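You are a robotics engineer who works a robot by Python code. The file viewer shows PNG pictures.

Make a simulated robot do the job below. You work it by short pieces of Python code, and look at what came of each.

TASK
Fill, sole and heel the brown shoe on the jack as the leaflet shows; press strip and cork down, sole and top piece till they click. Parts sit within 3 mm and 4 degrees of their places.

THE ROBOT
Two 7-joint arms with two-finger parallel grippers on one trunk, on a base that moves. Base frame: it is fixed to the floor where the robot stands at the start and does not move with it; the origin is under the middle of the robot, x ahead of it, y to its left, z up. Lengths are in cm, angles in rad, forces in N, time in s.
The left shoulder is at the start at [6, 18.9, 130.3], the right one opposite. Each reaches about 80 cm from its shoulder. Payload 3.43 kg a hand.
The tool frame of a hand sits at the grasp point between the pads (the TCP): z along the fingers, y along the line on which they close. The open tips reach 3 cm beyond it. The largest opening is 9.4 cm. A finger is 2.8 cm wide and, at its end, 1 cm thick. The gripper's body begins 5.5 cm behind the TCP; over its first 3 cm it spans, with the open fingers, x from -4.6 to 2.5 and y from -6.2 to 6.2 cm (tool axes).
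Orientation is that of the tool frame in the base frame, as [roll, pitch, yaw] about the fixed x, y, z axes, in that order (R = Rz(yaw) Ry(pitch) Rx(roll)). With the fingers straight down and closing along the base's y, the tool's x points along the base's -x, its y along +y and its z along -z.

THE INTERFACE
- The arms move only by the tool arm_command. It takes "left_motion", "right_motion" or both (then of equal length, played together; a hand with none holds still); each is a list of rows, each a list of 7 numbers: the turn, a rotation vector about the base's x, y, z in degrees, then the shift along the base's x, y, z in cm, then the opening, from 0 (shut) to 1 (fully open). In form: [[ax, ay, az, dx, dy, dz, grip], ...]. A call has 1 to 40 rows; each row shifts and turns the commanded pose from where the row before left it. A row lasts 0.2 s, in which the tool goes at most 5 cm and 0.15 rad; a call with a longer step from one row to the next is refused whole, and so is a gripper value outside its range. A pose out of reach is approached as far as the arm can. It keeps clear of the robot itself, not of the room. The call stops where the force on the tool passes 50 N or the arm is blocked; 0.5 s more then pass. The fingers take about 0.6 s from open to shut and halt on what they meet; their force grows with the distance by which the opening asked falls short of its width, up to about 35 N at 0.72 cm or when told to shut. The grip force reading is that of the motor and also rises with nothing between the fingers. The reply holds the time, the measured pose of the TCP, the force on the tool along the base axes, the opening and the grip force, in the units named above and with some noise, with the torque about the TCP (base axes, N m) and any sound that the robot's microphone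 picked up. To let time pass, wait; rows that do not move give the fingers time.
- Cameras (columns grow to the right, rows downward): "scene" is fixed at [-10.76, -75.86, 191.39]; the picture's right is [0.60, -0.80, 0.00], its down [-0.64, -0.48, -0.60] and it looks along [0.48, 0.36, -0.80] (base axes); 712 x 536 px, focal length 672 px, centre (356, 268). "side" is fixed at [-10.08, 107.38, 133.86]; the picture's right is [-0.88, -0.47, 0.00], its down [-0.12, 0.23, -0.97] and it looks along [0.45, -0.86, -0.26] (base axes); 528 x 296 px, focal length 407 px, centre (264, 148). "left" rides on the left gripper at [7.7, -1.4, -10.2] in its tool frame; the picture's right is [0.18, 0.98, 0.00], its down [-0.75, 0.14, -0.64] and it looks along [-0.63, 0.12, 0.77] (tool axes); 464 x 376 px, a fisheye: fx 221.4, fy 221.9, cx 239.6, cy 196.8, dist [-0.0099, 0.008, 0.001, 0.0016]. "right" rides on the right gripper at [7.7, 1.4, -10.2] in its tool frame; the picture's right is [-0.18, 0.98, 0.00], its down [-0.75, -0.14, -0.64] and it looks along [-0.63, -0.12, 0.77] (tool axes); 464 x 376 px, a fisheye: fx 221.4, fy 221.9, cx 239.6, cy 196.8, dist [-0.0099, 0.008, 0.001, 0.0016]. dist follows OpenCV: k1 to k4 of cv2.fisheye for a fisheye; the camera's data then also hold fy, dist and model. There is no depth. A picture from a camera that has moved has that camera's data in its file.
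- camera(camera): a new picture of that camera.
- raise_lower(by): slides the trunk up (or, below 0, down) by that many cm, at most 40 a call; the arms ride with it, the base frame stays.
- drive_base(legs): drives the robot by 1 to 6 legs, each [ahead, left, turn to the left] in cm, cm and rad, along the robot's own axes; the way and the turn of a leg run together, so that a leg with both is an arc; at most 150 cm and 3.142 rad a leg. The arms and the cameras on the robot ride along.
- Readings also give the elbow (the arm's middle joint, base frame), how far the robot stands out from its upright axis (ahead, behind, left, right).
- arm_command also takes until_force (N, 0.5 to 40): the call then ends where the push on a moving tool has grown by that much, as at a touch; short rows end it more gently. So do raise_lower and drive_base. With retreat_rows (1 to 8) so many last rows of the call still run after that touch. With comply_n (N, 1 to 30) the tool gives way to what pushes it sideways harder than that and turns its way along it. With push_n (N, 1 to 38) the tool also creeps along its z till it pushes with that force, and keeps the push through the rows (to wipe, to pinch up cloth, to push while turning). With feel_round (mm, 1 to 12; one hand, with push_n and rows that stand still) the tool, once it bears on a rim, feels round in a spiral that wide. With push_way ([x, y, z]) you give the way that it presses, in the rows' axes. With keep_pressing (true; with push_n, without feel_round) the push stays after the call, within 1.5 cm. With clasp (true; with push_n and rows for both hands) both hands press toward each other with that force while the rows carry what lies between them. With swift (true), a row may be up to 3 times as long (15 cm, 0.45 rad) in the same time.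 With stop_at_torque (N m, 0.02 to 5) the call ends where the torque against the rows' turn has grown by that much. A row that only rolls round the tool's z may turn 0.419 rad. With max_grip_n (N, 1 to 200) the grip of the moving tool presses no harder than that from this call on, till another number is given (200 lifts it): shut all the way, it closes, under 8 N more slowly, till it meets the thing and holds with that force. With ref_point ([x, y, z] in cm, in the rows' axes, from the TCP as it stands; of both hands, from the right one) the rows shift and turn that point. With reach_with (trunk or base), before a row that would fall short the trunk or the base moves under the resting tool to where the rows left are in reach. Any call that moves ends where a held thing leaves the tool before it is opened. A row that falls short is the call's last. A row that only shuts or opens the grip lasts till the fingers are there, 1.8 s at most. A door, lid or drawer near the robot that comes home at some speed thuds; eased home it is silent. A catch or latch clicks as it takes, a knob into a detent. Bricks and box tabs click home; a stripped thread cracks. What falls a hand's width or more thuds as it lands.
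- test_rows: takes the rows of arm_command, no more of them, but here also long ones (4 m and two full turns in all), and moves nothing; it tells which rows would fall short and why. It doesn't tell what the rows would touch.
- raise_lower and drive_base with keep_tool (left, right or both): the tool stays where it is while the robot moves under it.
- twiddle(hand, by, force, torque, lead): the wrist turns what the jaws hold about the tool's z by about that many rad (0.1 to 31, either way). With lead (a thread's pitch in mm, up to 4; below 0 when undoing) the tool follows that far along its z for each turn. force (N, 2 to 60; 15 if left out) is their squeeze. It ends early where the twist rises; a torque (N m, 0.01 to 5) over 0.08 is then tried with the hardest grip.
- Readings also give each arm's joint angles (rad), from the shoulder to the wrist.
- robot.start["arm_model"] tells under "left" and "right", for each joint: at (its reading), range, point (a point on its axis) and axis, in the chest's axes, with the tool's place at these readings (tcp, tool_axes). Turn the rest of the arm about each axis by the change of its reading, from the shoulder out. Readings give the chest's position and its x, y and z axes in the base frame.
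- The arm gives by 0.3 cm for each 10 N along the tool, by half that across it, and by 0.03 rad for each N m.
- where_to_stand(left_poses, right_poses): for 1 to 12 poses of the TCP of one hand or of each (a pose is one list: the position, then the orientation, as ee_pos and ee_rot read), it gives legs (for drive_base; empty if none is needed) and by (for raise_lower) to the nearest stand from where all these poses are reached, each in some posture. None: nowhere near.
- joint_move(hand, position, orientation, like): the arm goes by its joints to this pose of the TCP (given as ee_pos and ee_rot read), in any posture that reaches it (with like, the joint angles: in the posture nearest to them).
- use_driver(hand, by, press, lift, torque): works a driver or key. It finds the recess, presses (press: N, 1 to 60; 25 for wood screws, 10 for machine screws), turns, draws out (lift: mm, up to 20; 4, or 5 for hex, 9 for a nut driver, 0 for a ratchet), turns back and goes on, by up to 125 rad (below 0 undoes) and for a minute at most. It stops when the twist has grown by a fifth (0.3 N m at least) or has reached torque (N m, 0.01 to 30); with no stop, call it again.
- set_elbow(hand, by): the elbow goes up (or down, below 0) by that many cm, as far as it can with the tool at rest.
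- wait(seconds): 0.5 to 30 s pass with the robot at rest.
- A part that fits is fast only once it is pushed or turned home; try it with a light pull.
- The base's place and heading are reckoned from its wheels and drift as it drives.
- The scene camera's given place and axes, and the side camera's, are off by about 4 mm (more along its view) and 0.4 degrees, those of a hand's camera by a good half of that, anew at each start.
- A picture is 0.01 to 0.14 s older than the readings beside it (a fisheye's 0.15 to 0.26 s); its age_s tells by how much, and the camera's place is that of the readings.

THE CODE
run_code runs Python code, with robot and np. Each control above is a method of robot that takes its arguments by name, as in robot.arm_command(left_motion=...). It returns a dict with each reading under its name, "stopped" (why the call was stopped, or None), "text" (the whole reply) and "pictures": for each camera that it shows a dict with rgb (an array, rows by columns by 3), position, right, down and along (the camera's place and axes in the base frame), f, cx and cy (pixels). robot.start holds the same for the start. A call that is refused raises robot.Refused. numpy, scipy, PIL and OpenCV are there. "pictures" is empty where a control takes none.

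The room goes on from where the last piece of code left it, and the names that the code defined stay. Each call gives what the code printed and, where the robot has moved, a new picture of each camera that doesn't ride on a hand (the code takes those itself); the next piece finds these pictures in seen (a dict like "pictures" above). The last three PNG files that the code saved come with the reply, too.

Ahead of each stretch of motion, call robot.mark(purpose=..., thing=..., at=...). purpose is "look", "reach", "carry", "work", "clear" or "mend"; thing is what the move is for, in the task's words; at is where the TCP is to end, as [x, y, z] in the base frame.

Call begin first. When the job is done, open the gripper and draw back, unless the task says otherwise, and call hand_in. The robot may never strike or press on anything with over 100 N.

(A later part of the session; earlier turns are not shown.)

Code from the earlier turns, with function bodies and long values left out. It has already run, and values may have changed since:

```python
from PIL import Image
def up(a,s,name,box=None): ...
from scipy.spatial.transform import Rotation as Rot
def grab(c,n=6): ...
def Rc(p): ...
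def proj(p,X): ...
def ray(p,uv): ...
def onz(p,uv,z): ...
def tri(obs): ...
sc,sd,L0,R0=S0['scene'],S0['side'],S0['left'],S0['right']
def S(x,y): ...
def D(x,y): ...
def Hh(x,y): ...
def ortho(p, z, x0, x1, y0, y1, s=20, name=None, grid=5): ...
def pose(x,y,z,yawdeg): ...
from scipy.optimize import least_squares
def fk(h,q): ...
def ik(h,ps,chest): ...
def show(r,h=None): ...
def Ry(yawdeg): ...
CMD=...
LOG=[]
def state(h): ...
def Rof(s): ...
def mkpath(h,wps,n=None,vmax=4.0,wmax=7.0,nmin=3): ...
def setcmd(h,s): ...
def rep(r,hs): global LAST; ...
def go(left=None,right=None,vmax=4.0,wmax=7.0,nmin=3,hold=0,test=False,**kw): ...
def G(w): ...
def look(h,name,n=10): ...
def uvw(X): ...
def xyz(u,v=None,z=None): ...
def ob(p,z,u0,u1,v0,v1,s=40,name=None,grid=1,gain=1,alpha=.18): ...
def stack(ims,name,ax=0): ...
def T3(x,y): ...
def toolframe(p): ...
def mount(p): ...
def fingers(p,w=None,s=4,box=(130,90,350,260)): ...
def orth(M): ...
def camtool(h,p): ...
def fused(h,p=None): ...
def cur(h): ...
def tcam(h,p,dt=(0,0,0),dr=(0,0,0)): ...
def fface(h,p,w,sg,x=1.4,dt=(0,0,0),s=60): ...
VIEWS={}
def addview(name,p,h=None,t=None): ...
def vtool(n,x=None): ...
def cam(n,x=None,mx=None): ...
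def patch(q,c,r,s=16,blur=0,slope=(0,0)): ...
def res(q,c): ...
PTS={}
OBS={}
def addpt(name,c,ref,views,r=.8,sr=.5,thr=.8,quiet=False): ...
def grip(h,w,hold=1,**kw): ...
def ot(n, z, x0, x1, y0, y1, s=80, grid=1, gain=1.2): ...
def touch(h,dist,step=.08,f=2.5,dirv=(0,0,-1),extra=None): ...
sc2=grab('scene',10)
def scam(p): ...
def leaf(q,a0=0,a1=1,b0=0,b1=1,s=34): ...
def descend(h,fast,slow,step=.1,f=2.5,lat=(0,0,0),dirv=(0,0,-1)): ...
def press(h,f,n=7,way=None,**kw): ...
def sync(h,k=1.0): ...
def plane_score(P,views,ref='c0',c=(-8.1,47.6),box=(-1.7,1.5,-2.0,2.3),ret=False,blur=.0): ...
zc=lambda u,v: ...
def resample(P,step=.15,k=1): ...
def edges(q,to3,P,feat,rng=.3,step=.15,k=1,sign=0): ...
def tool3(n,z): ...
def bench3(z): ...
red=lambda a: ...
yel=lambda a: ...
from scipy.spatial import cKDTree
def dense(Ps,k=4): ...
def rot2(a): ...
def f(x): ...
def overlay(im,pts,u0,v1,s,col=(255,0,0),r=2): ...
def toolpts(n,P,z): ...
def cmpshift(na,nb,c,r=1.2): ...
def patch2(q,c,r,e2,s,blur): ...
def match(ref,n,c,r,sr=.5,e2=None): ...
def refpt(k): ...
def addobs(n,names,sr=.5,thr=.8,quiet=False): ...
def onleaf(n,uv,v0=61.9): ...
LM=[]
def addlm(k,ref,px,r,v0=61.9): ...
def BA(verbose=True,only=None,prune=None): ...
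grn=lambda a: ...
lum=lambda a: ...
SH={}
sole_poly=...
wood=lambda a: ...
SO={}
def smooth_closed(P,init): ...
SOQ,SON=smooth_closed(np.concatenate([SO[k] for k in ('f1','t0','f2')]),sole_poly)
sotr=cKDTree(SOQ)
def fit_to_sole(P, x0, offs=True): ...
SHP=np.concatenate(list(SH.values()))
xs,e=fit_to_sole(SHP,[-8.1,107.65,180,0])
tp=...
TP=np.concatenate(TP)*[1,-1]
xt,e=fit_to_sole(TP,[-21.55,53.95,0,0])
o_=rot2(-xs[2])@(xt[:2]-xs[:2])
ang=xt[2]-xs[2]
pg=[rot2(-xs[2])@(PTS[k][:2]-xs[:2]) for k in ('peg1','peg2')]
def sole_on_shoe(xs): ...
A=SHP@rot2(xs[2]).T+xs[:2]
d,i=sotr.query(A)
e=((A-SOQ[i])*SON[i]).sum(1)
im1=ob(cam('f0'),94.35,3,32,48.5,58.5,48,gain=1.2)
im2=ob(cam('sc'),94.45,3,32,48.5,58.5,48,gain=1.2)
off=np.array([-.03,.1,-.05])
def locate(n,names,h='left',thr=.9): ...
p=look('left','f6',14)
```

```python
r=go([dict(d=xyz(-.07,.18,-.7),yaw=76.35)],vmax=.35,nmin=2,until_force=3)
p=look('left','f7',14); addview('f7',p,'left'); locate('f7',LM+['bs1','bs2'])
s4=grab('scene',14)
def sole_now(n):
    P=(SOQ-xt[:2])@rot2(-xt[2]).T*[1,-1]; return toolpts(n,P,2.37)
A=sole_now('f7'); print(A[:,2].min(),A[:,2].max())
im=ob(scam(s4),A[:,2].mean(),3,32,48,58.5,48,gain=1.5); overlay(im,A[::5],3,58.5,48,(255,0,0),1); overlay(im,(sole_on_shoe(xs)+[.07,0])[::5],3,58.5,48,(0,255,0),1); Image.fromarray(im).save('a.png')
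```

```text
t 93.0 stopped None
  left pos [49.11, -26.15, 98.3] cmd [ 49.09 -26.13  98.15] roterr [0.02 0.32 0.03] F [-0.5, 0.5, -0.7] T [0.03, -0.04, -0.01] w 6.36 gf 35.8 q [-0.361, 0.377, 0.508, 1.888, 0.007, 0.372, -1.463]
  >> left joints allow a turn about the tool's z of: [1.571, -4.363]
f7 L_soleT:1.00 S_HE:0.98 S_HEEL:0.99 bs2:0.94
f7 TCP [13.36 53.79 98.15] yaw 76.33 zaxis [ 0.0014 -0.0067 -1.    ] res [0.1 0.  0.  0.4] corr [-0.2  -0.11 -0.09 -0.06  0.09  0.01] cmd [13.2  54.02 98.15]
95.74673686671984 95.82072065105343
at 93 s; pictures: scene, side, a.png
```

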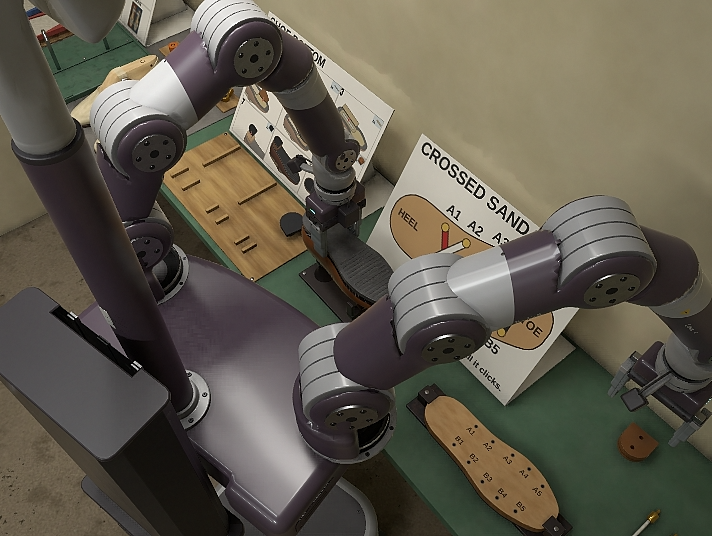

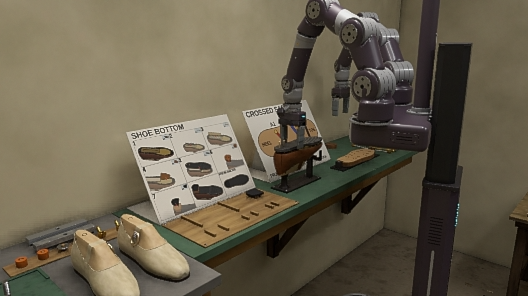

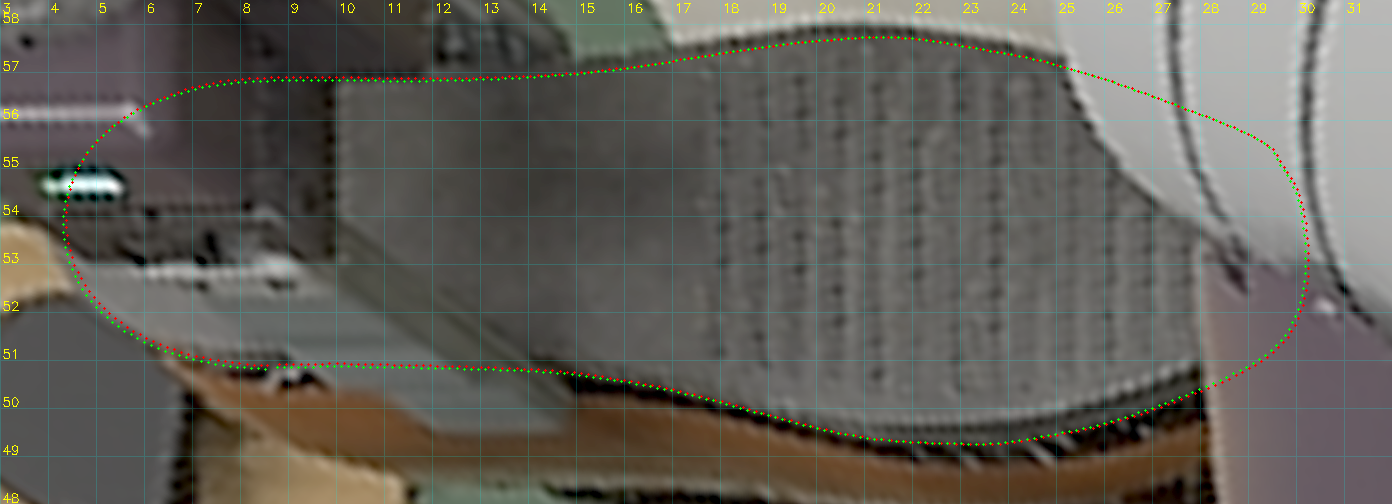

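```python
def logof(h,n):
    p=VIEWS[n]['p']
    for st,rr in LOG:
        if np.allclose(rr.get(h+'_ee_pos'),p['ee']): return rr
def fkpos(h,n):
    rr=logof(h,n); p_,R_,_=fk(h,rr[h+'_joint angles']); return np.array([11.9,-33.47,120.45])+Rot.from_euler('z',.0073).apply(p_)
for n in VIEWS:
    v=VIEWS[n]
    if v['h']=='left' and 'ee' in v['p'] and sum(n in OBS[k] for k in OBS)>=3:
        t=uvw(vtool(n)[0]); print(n,t.round(2),'ee',(uvw(v['p']['ee'])-t).round(2),'cam',(uvw(camtool('left',v['p'])[0])-t).round(2),'fk',(uvw(fkpos('left',n))-t).round(2),logof('left',n)['chest position'])
```

```text
s1 [-18.23  45.03  94.01] ee [ 0.08 -0.02 -0.02] cam [-0.02 -0.04 -0.01] fk [ 0.17 -0.13  0.13] [12.01, -33.47, 120.47]
s2 [-19.36  45.39  86.87] ee [0.04 0.03 0.06] cam [0.02 0.05 0.04] fk [ 0.19 -0.1   0.07] [12.03, -33.46, 120.48]
s3 [-18.27  45.13  84.76] ee [ 0.02  0.   -0.02] cam [ 0.03 -0.07 -0.03] fk [ 0.23 -0.13  0.02] [12.03, -33.46, 120.47]
k1 [  4.99  52.19 104.2 ] ee [ 0.03  0.02 -0.07] cam [0.06 0.01 0.03] fk [ 0.09 -0.07  0.02] [11.94, -33.48, 120.54]
k2 [ 13.24  53.82 101.  ] ee [ 0.13  0.05 -0.07] cam [-0.05  0.11  0.04] fk [ 0.06 -0.16  0.05] [11.93, -33.52, 120.54]
k3 [13.38 53.82 98.27] ee [ 0.04 -0.18 -0.06] cam [-0.03 -0.06 -0.16] fk [ 0.02 -0.18  0.04] [11.95, -33.53, 120.54]
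k4 [13.43 53.82 97.65] ee [-0.05  0.03  0.01] cam [-0.03 -0.01 -0.03] fk [-0.   -0.03  0.17] [11.95, -33.53, 120.54]
k5 [13.51 53.78 97.67] ee [ 0.06  0.13 -0.03] cam [-0.03 -0.01 -0.07] fk [ 0.03 -0.02  0.14] [11.95, -33.53, 120.54]
k6 [ 12.1   53.84 101.67] ee [-0.09 -0.07  0.01] cam [-0.19  0.07 -0.07] fk [-0.02 -0.03  0.04] [11.95, -33.51, 120.54]
t0 [-29.97  46.12  98.04] ee [-0.02  0.03  0.1 ] cam [-0.03  0.03 -0.  ] fk [ 0.16 -0.13  0.05] [12.04, -33.39, 120.57]
t1 [-31.87  45.88  87.89] ee [ 0.07  0.05 -0.04] cam [-0.07 -0.11 -0.05] fk [ 0.12 -0.04  0.13] [12.05, -33.37, 120.57]
t2 [-32.24  45.83  84.56] ee [0.01 0.08 0.05] cam [-0.21  0.05 -0.05] fk [ 0.12 -0.01  0.13] [12.04, -33.37, 120.57]
t4 [13.16 53.8  99.86] ee [-0.01  0.04 -0.06] cam [ 0.05 -0.06 -0.04] fk [ 0.05 -0.1  -0.1 ] [11.97, -33.53, 120.68]
t5 [12.91 53.83 97.67] ee [ 0.06 -0.04  0.13] cam [-0.   -0.   -0.04] fk [ 0.07 -0.13 -0.05] [11.98, -33.54, 120.68]
t6 [13.09 53.75 97.65] ee [ 0.09  0.09 -0.09] cam [ 0.01 -0.08 -0.08] fk [ 0.08 -0.11 -0.13] [11.96, -33.53, 120.69]
t7 [13.21 53.83 98.87] ee [0.13 0.07 0.32] cam [-0.16  0.04  0.18] fk [ 0.07 -0.02  0.11] [11.97, -33.54, 120.68]
t8 [ 11.58  53.72 101.46] ee [-0.01  0.08  0.09] cam [-0.18 -0.01 -0.02] fk [ 0.04 -0.13 -0.14] [12.05, -33.53, 120.68]
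c0 [-8.   51.58 93.79] ee [-0.06  0.11  0.09] cam [-0.03  0.05  0.17] fk [ 0.01 -0.05 -0.03] [12.07, -33.54, 120.71]
c1 [-8.   50.51 86.38] ee [-0.06 -0.07 -0.13] cam [ 0.11 -0.17 -0.18] fk [ 0.06 -0.13 -0.26] [12.07, -33.53, 120.71]
c2 [-7.95 49.79 83.77] ee [-0.04 -0.05  0.12] cam [-0.09  0.11  0.05] fk [ 0.07 -0.07 -0.04] [12.07, -33.53, 120.71]
c4 [ 16.56  53.4  103.  ] ee [0.13 0.02 0.03] cam [-0.   -0.   -0.07] fk [ 0.05 -0.13 -0.03] [11.94, -33.59, 120.74]
c5 [22.7  53.32 98.46] ee [ 0.   -0.02 -0.07] cam [-0.04 -0.06 -0.05] fk [ 0.04 -0.13 -0.26] [11.95, -33.63, 120.74]
c6 [22.56 53.64 97.44] ee [0.04 0.08 0.05] cam [-0.15  0.03  0.08] fk [ 0.01 -0.09 -0.09] [11.94, -33.62, 120.74]
c7 [22.6  53.54 97.46] ee [ 0.08 -0.02  0.1 ] cam [ 0.08 -0.11 -0.04] fk [ 0.07 -0.24 -0.11] [11.93, -33.62, 120.75]
c8 [22.64 53.34 97.52] ee [0.14 0.02 0.01] cam [-0.15  0.08  0.04] fk [-0.06 -0.11 -0.09] [11.94, -33.62, 120.74]
c9 [23.96 53.58 99.11] ee [ 0.15 -0.06 -0.04] cam [0.03 0.02 0.01] fk [ 0.03 -0.13 -0.22] [11.94, -33.64, 120.74]
f0 [ 19.69  53.46 105.51] ee [-0.15 -0.01 -0.08] cam [-0.12 -0.14  0.13] fk [-0.12 -0.25 -0.13] [11.98, -33.61, 120.63]
f1 [-22.61  53.65  99.17] ee [ 0.06 -0.04  0.01] cam [-0.09 -0.06 -0.03] fk [ 0.12 -0.07 -0.07] [11.97, -33.49, 120.77]
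f2 [-21.77  53.98  87.33] ee [ 0.16  0.01 -0.03] cam [ 0.05  0.11 -0.02] fk [ 0.22 -0.04 -0.02] [11.99, -33.49, 120.77]
f5 [  7.54  49.62 103.11] ee [ 0.11 -0.01 -0.03] cam [0.05 0.01 0.02] fk [ 0.13 -0.07 -0.11] [11.86, -33.63, 120.72]
f6 [13.4  53.46 98.92] ee [-0.08  0.15 -0.07] cam [-0.1   0.12 -0.  ] fk [-0.05  0.05 -0.17] [11.9, -33.67, 120.72]
f7 [13.36 53.79 98.15] ee [-0.15  0.26  0.15] cam [-0.15  0.06  0.02] fk [-0.09  0.02  0.02] [11.9, -33.67, 120.72]
at 93 s; pictures: none, as the robot has not moved
```

```python
r=descend('left',.15,.8,step=.08,f=3,lat=xyz(.04,-.13,0))
p=look('left','f8',14); addview('f8',p,'left'); t=locate('f8',LM+['bs1','bs2'])
print('ee',uvw(p['ee']).round(2),'cam',uvw(camtool('left',p)[0]).round(2),'fk',(uvw(fkpos('left','f8'))+[-.06,.12,.1]).round(2))
s5=grab('scene',14)
im=ob(scam(s5),95.55,3,32,48,58.5,48,gain=1.5); overlay(im,(sole_on_shoe(xs)+[.07,0])[::5],3,58.5,48,(0,255,0),1)
s_b=scam(sc2); im2=ob(s_b,82.4,-40,-11,49,59.5,48,gain=1.5); overlay(im2,SOQ[::5],-40,59.5,48,(0,255,0),1)
stack([im,im2],'a.png')
stack([ot('f7',2.4,-8,11,-4.5,4.5,65),ot('f8',2.4,-8,11,-4.5,4.5,65)],'b.png')
```

```text
t 96.1 stopped stopped in row 11 (left hand): the force on the tool changed by as much as was asked; the commanded pose now lies on the row's line, as far along as the tool got
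  left pos [48.89, -26.23, 97.5] cmd [ 48.95 -26.14  97.5 ] roterr [-0.09  0.35  0.02] F [-0.5, 0.1, 0.3] T [0.0, 0.0, -0.03] w 6.36 gf 34.9 q [-0.363, 0.394, 0.518, 1.881, 0.012, 0.351, -1.468]
  >> left joints allow a turn about the tool's z of: [1.571, -4.363]
  >> stopped in row 11 (left hand): the force on the tool changed by as much as was asked; the commanded pose now lies on the row's line, as far along as the tool got
f8 L_soleT:1.00 S_HE:0.98 S_HEEL:0.99 S_FROM:0.97 bs2:0.95
f8 TCP [13.44 53.7  97.39] yaw 76.3 zaxis [ 0.0035 -0.0072 -1.    ] res [0.1 0.  0.1 0.3 0.2] corr [-0.12 -0.1  -0.08 -0.05  0.07 -0.  ] cmd [13.24 53.89 97.5 ]
ee [13.34 53.85 97.5 ] cam [13.28 53.74 97.44] fk [13.31 53.9  97.51]
at 96 s; pictures: scene, side, a.png, b.png
```

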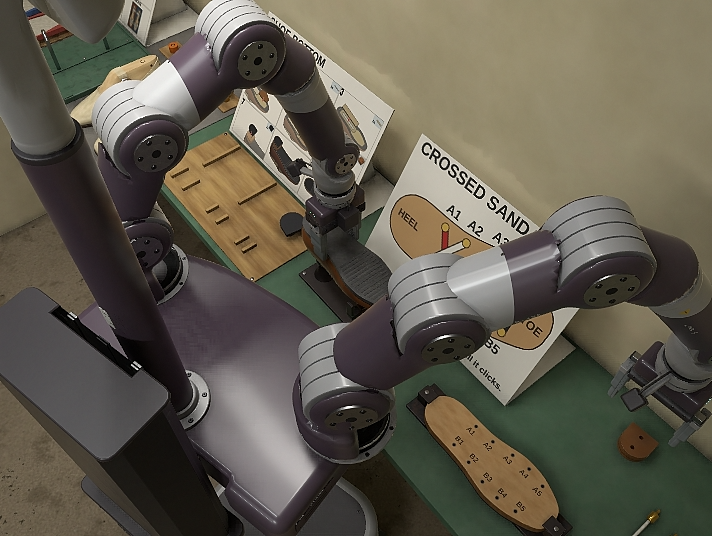

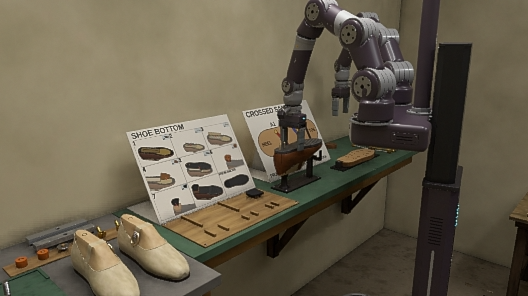

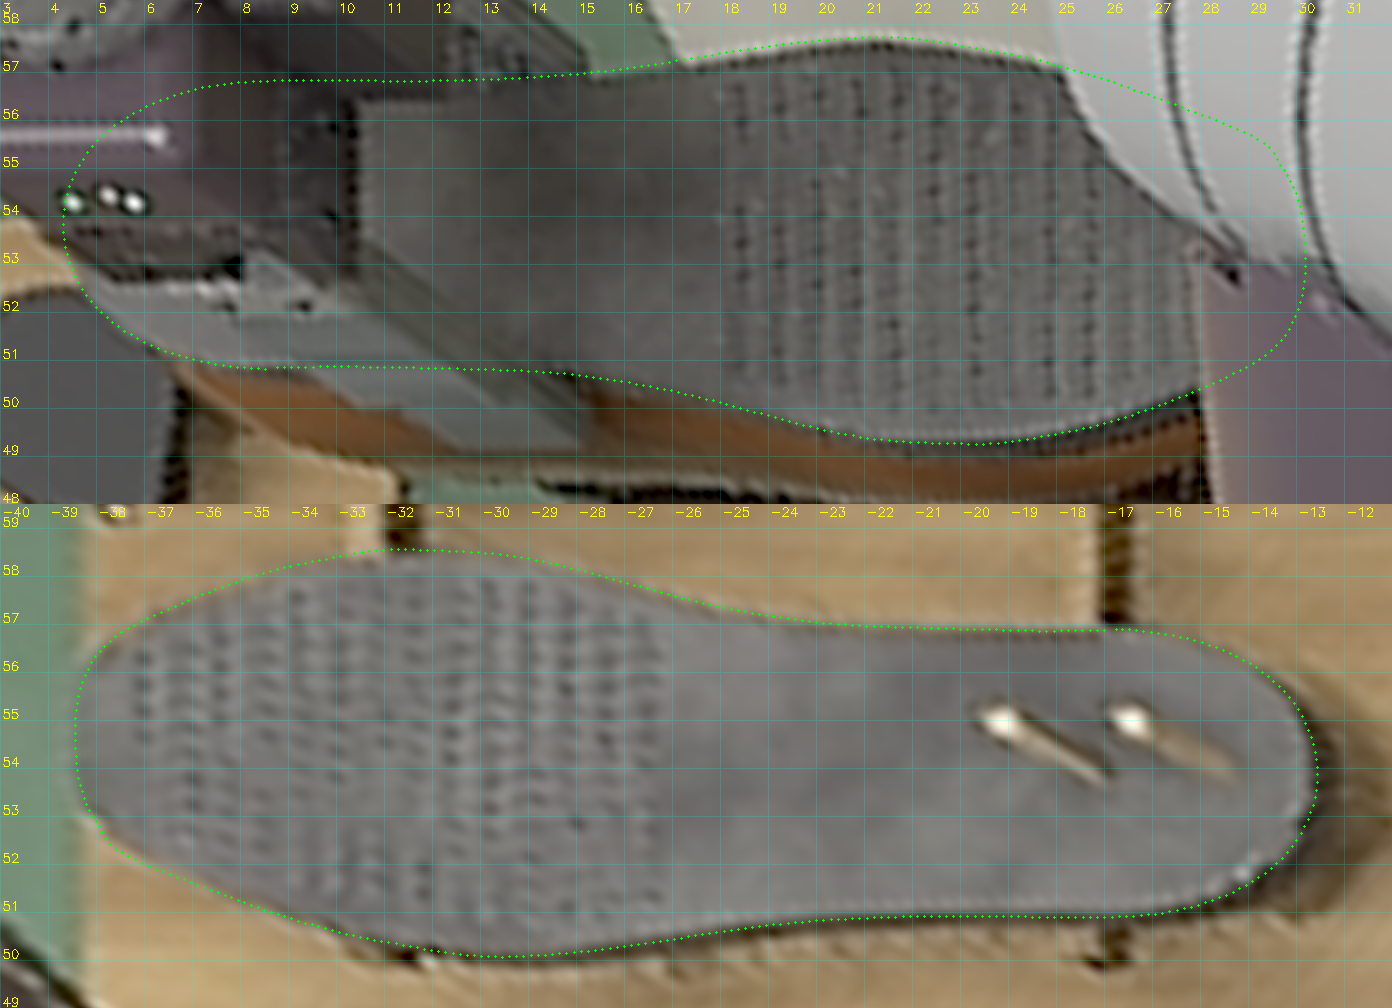

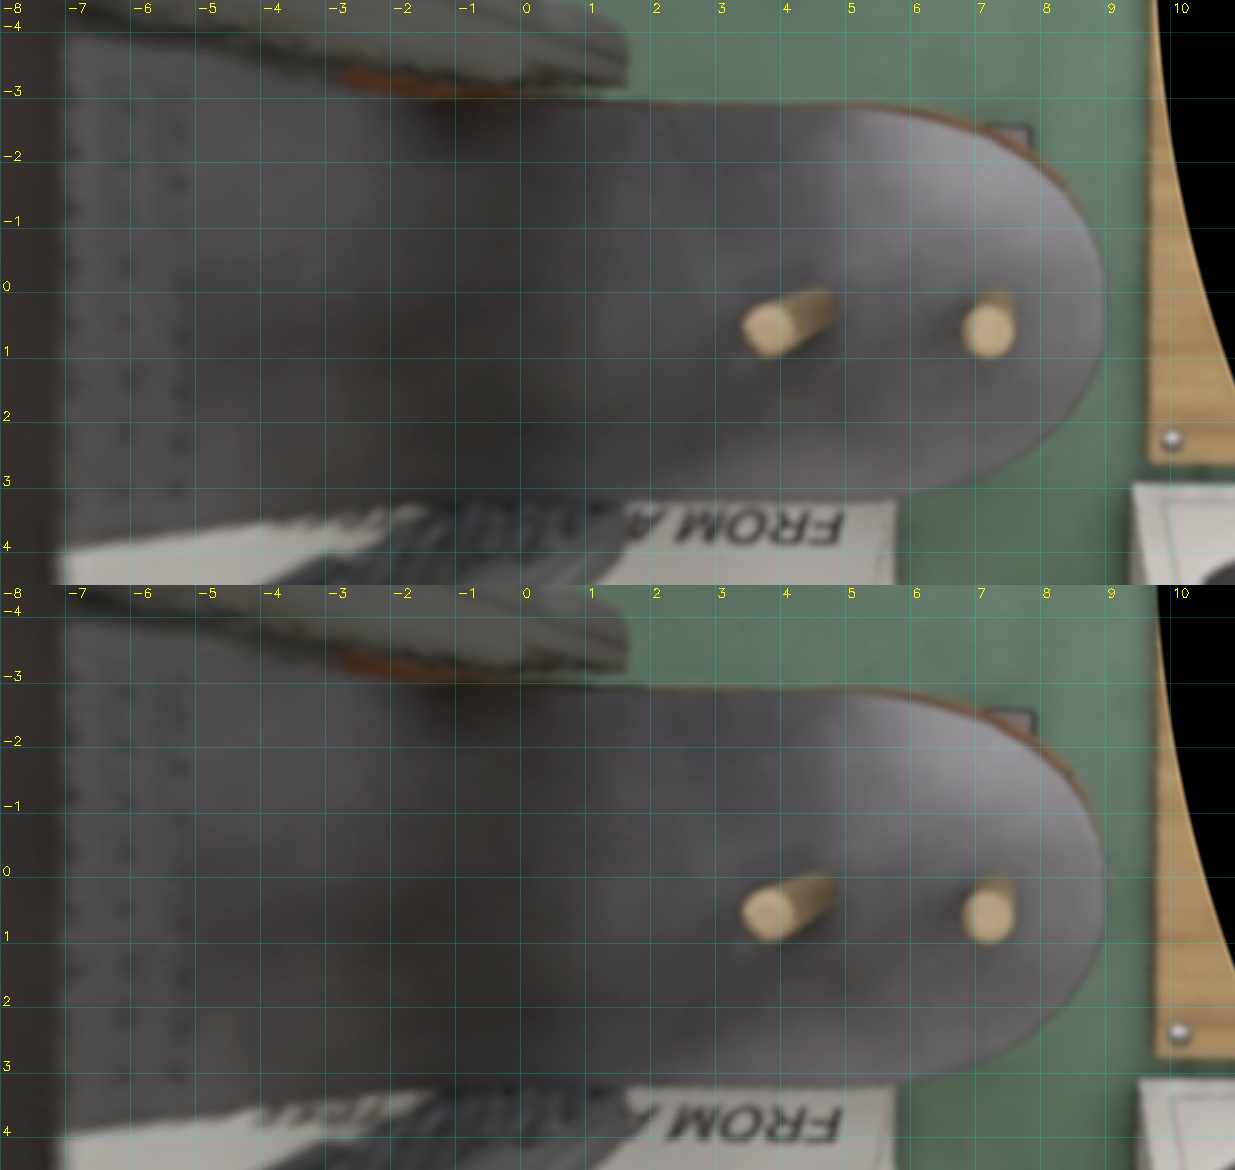

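```python
robot.mark(purpose='work',thing='press the sole till it clicks',at=xyz(13.3,53.8,97.3).round(1).tolist())
r=press('left',25,n=8); print(r['text'])
p=look('left','f9',10); addview('f9',p,'left'); t=locate('f9',LM+['bs1','bs2'])
stack([ot('f8',2.4,-8,11,-4.5,4.5,65),ot('f9',2.4,-8,11,-4.5,4.5,65)],'b.png')
```

```text
t 97.9 stopped None
  left pos [48.84, -26.25, 97.43] cmd [ 48.95 -26.14  97.5 ] roterr [-0.49  0.39 -0.03] F [-0.7, 5.6, 23.9] T [-0.16, 0.15, 0.0] w 6.36 gf 35.2 q [-0.36, 0.401, 0.52, 1.876, 0.026, 0.347, -1.484]
  >> left joints allow a turn about the tool's z of: [1.571, -4.363]
  >> heard: snap
time_s: 97.9
left_ee_pos: [48.84, -26.25, 97.43]
left_ee_rot: [-3.137, 0.01, 1.332]
left_force: [-0.7, 5.6, 23.9]
left_mean force: [-1.76, 3.71, 20.14]
left_ft_torque: [-0.16, 0.15, 0.0]
left_grip_width: 6.36
left_grasp_force: 35.2
left_joint angles: [-0.36, 0.401, 0.52, 1.876, 0.026, 0.347, -1.484]
left_elbow: [37.45, -21.4, 142.25]
right_ee_pos: [48.84, -84.34, 101.25]
right_ee_rot: [-3.141, -0.001, 2.95]
right_force: [0.0, -0.1, 0.4]
right_mean force: [0.16, 0.03, 0.06]
right_ft_torque: [0.02, 0.0, 0.01]
right_grip_width: 9.41
right_grasp_force: 0.0
right_joint angles: [0.81, 0.663, 0.244, 1.538, -0.005, 0.696, -0.607]
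right_elbow: [35.19, -69.66, 140.35]
left joints allow a turn about the tool's z of: [1.571, -4.363]
trunk travel left (down, up): [-77.9, 21.1]
robot x, y, heading: [11.76, -33.28, 0.006]
stands out: [42.4, 23.3, 27.2, 57.5]
chest position: [11.84, -33.35, 120.68]
chest axes: [[1.0, 0.0073, 0.0005], [-0.0073, 1.0, 0.0008], [-0.0005, -0.0008, 1.0]]
heard: snap
f9 L_soleT:1.00 S_HE:0.98 S_HEEL:0.99 S_FROM:0.97 bs2:0.92
f9 TCP [13.43 53.65 97.27] yaw 76.31 zaxis [ 0.0092 -0.006  -0.9999] res [0.1 0.1 0.1 0.3 0.3] corr [-0.18 -0.08 -0.1  -0.04  0.08  0.01] cmd [13.24 53.89 97.5 ]
at 98 s; pictures: scene, side, b.png
```

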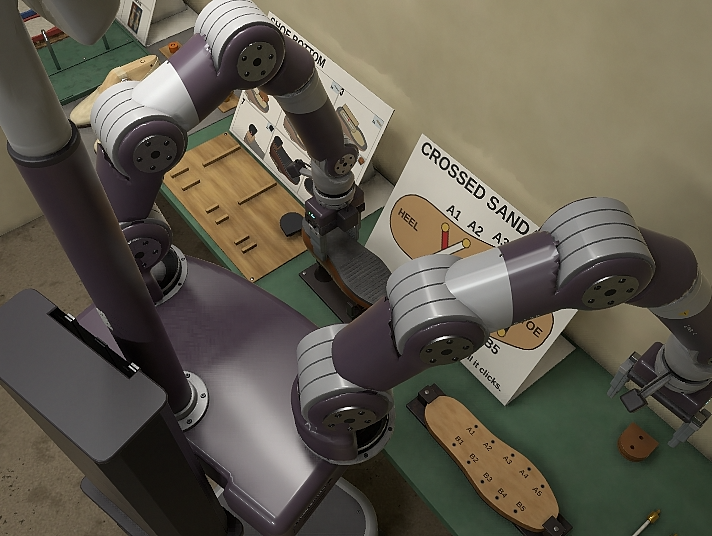

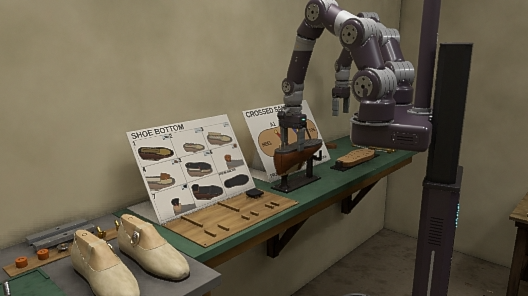

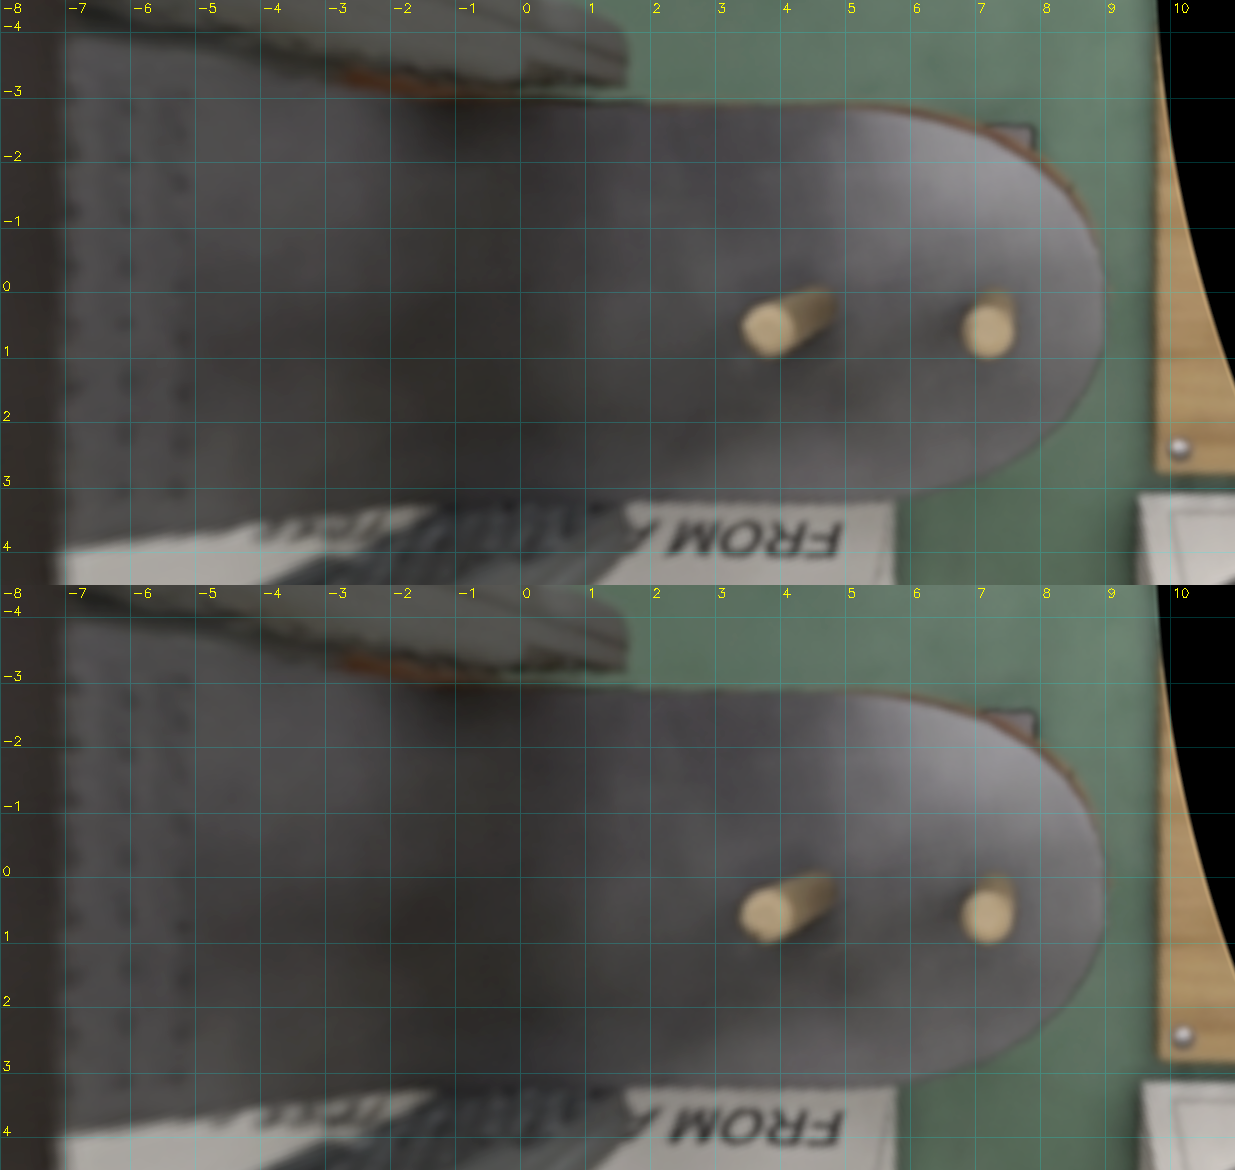

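```python
robot.mark(purpose='work',thing='light pull on the sole',at=xyz(13.3,53.8,97.6).round(1).tolist())
r=robot.arm_command(left_motion=[[0,0,0,0,0,.3,0]]*2); rep(r,['left'])
f0=r['left_force'][2]
r=robot.arm_command(left_motion=[[0,0,0,0,0,.08,0]]*12,until_force=float(np.clip(f0+6,5,30))); rep(r,['left'])
```

```text
t 98.6 stopped None
  left pos [48.84, -26.27, 97.44] cmd [ 48.95 -26.14  97.5 ] roterr [-0.2   0.14 -0.09] F [-0.8, 4.4, 5.3] T [-0.08, 0.11, 0.04] w 6.36 gf 34.9 q [-0.365, 0.394, 0.522, 1.881, 0.012, 0.344, -1.464]
  >> left joints allow a turn about the tool's z of: [1.571, -4.363]
t 101.1 stopped None
  left pos [48.89, -26.27, 97.85] cmd [ 48.95 -26.14  97.5 ] roterr [ 0.4   0.17 -0.09] F [-0.1, 0.3, -6.3] T [0.14, -0.04, 0.03] w 6.36 gf 35.0 q [-0.37, 0.379, 0.517, 1.892, -0.01, 0.356, -1.438]
  >> left joints allow a turn about the tool's z of: [1.571, -4.363]
at 101 s; pictures: scene, side
```

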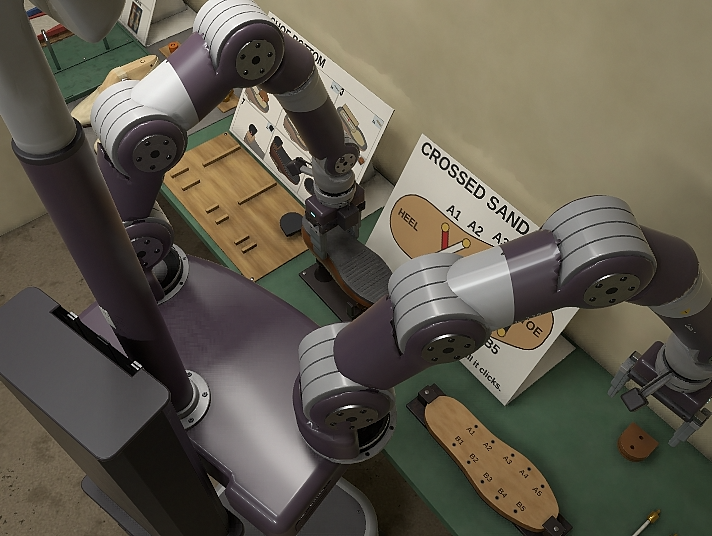

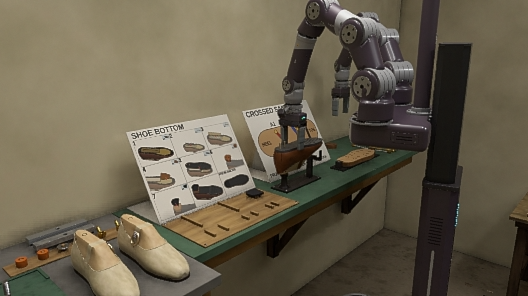

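```python
p=look('left','f10',10); addview('f10',p,'left'); t=locate('f10',LM+['bs1','bs2'])
stack([ot('f8',2.4,-8,11,-4.5,4.5,65),ot('f10',2.4,-8,11,-4.5,4.5,65)],'b.png')
s6=grab('scene',14); sd6=grab('side',14)
def crop(a,box,s,g=.75): return np.array(Image.fromarray((255*(a/255.)**g).astype(np.uint8)).crop(box).resize(((box[2]-box[0])*s,(box[3]-box[1])*s),Image.BICUBIC))
stack([crop(s5['rgb'],(295,215,400,330),7),crop(s6['rgb'],(295,215,400,330),7)],'a.png',1)
stack([crop(sd['rgb'],(262,130,330,198),10),crop(sd6['rgb'],(262,130,330,198),10)],'c.png',1)
```

```text
f10 L_soleT:1.00 S_HE:0.98 S_HEEL:0.99 S_FROM:0.94
f10 TCP [13.42 53.66 97.7 ] yaw 76.27 zaxis [-0.0051 -0.0064 -1.    ] res [0.  0.2 0.2 0.2] corr [-0.13  0.03 -0.18 -0.01  0.1   0.02] cmd [13.24 53.89 97.5 ]
at 101 s; pictures: b.png, a.png, c.png
```

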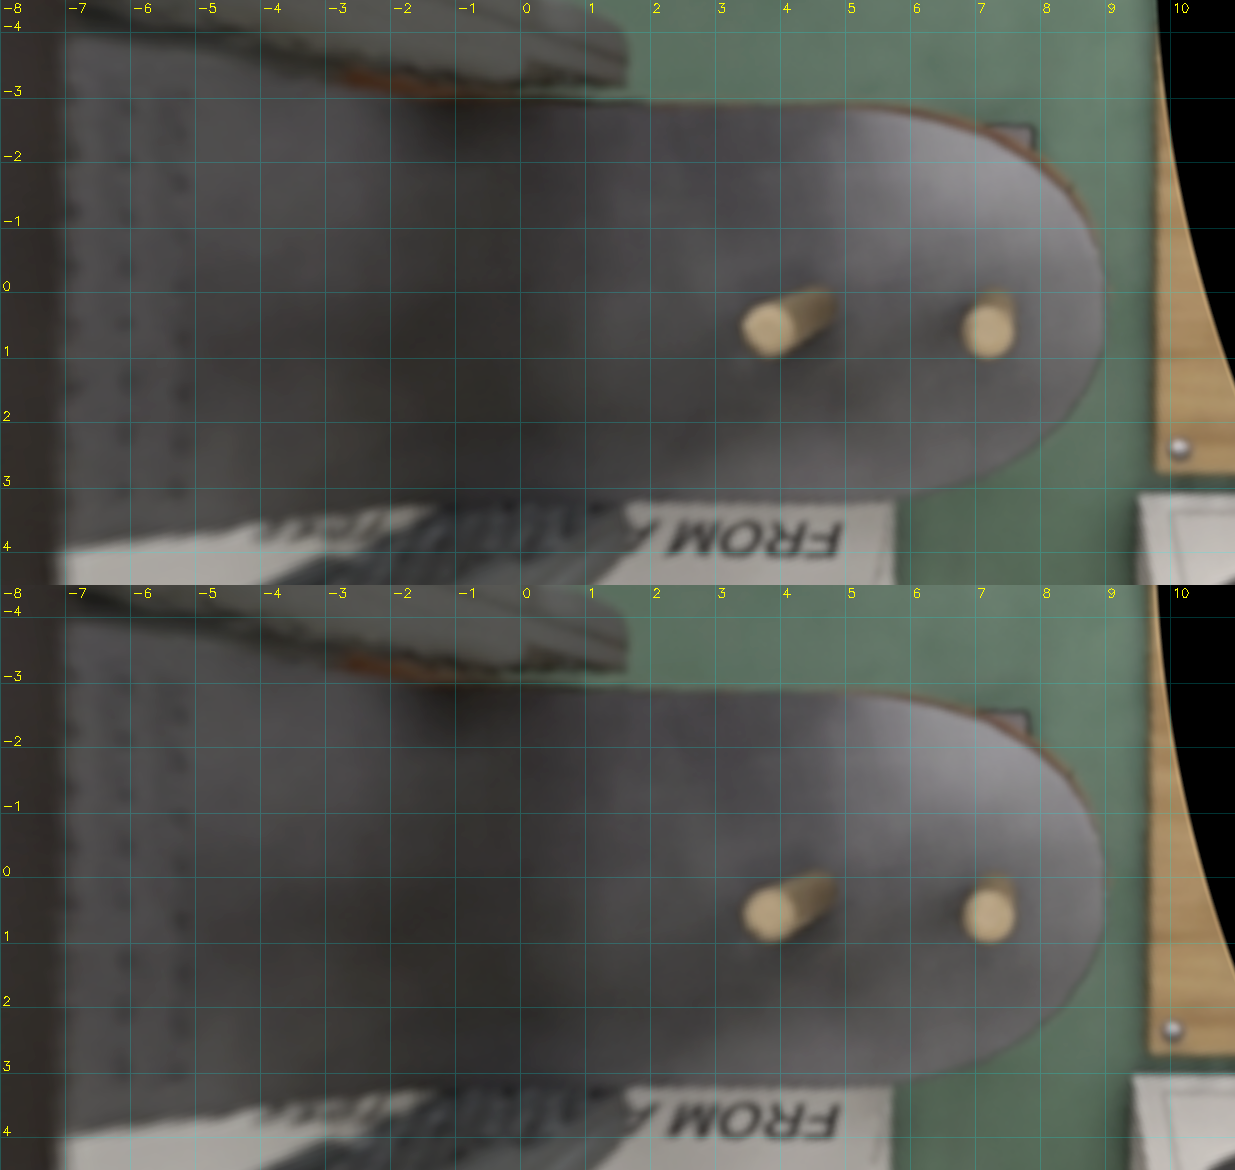

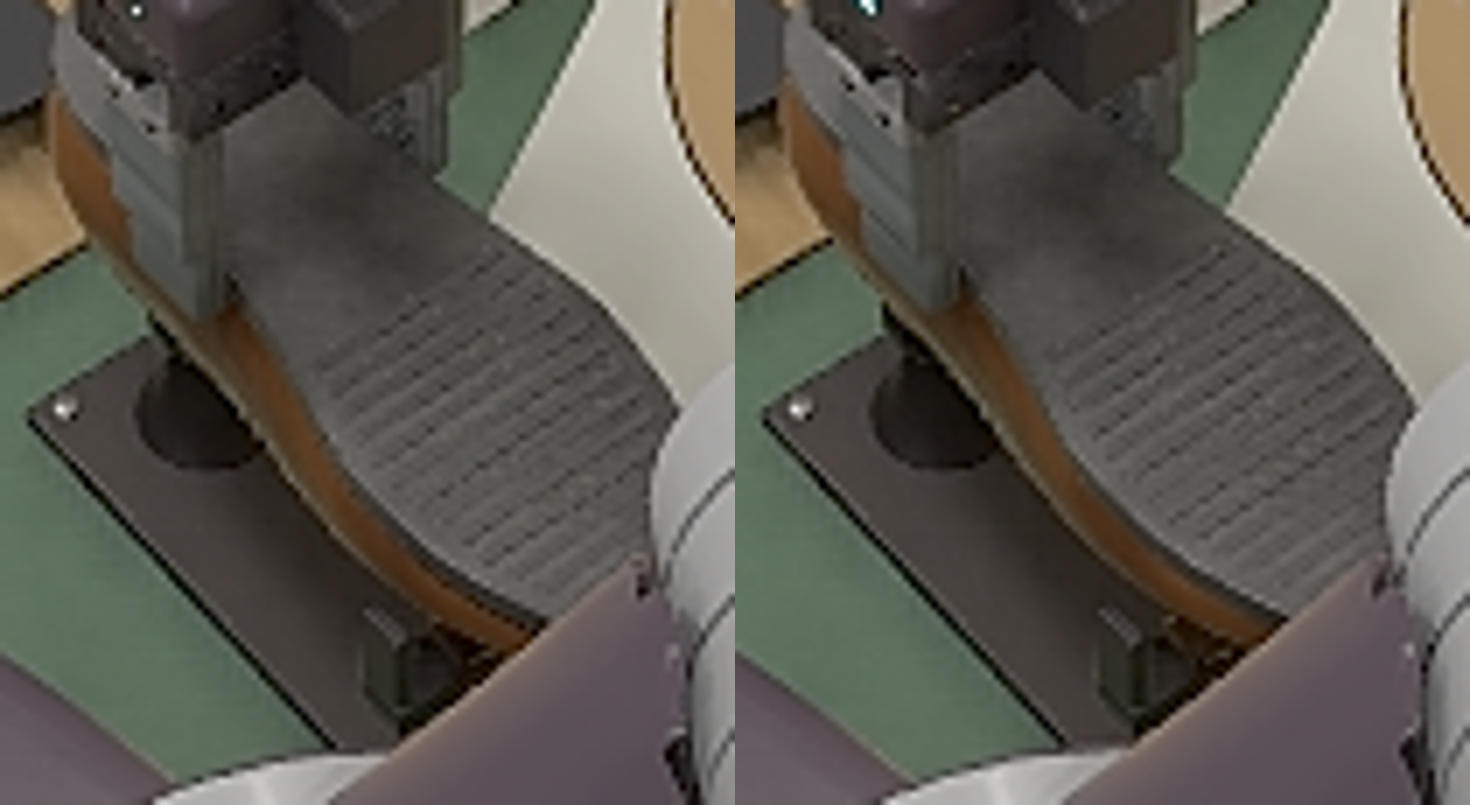

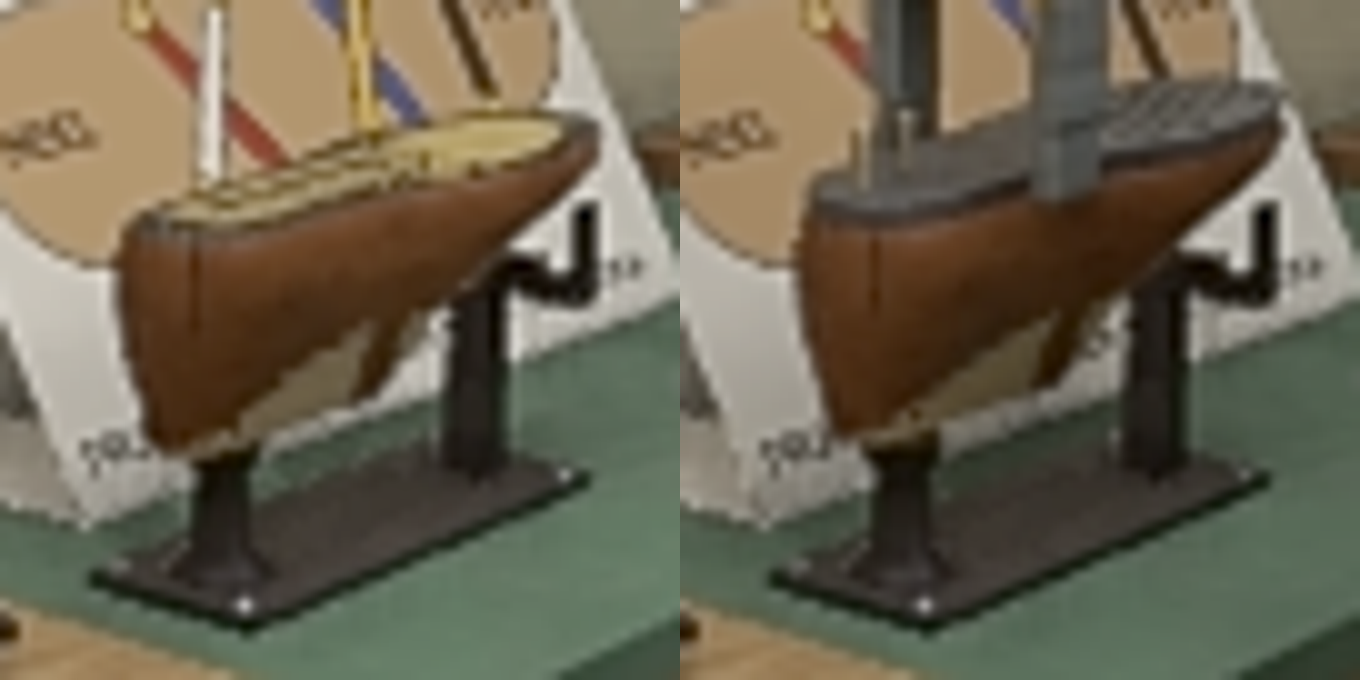

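```python
r=robot.arm_command(left_motion=[[0,0,0,0,0,-.12,0]]*9,until_force=9); rep(r,['left'])
```

```text
t 103.6 stopped stopped in row 9 (left hand): the force on the tool changed by as much as was asked; the commanded pose now lies on the row's line, as far along as the tool got
  left pos [48.82, -26.28, 97.33] cmd [ 48.95 -26.14  97.5 ] roterr [ 0.15  0.12 -0.26] F [-1.1, 0.6, -0.7] T [0.01, 0.01, 0.03] w 6.36 gf 35.2 q [-0.365, 0.393, 0.524, 1.883, -0.002, 0.344, -1.452]
  >> left joints allow a turn about the tool's z of: [1.571, -4.363]
  >> stopped in row 9 (left hand): the force on the tool changed by as much as was asked; the commanded pose now lies on the row's line, as far along as the tool got
at 104 s; pictures: scene, side
```

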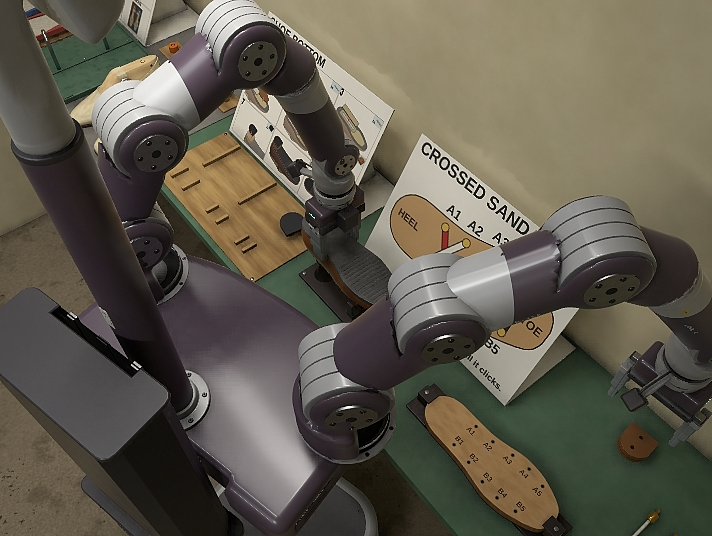

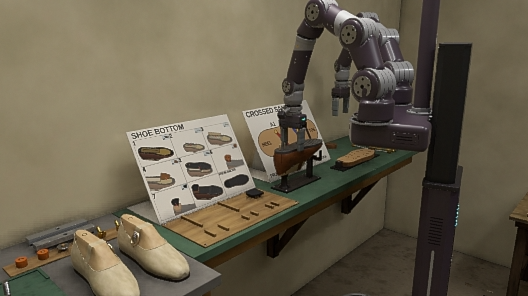

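```python
CMD['left']['p']=np.array([48.95,-26.14,97.4])
robot.mark(purpose='clear',thing='sole',at=xyz(12,53.8,104.5).round(1).tolist())
r=robot.arm_command(left_motion=[[0,0,0,0,0,0,G(7.6)],[0,0,0,0,0,.8,G(7.6)],[0,0,0,*xyz(-.2,0,2.0),G(7.6)],[0,0,0,*xyz(-.6,0,2.5),G(7.6)],[0,0,0,*xyz(-1.0,0,1.7),G(7.6)]]); CMD['left']['p']=CMD['left']['p']+xyz(-1.8,0,7.0); CMD['left']['g']=G(7.6); rep(r,['left'])
p=look('left','g0',14); addview('g0',p,'left'); t=locate('g0',LM+['bs1','bs2'])
s7=grab('scene',14)
im=ob(cam('g0'),95.25,2,24,48.5,58.5,60,gain=1.3); overlay(im,(sole_on_shoe(xs)+[.07,0])[::5],2,58.5,60,(0,255,0),1)
im2=ob(scam(s7),95.25,2,24,48.5,58.5,60,gain=1.3); overlay(im2,(sole_on_shoe(xs)+[.07,0])[::5],2,58.5,60,(0,255,0),1)
stack([im,im2],'a.png'); up(p['rgb'],3,'b.png')
```

```text
t 105.1 stopped None
  left pos [49.22, -24.35, 104.41] cmd [ 49.39 -24.4  104.4 ] roterr [ 0.04  0.14 -0.26] F [0.3, -0.3, 0.2] T [0.01, 0.0, -0.01] w 7.59 gf 0.0 q [-0.311, 0.232, 0.433, 1.943, 0.0, 0.536, -1.508]
  >> left joints allow a turn about the tool's z of: [1.396, -4.363]
g0 L_soleT:1.00 L_1x:1.00 S_HE:0.98 S_C:0.96 S_HEEL:0.98 S_FROM:0.98 bs2:0.95
g0 TCP [ 11.65  53.56 104.25] yaw 76.17 zaxis [ 0.0011 -0.0056 -1.    ] res [0.1 0.1 0.  0.3 0.  0.3 0.4] corr [-0.14 -0.18 -0.17 -0.1   0.12 -0.02] cmd [ 11.44  53.89 104.4 ]
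at 105 s; pictures: scene, side, a.png, b.png
```

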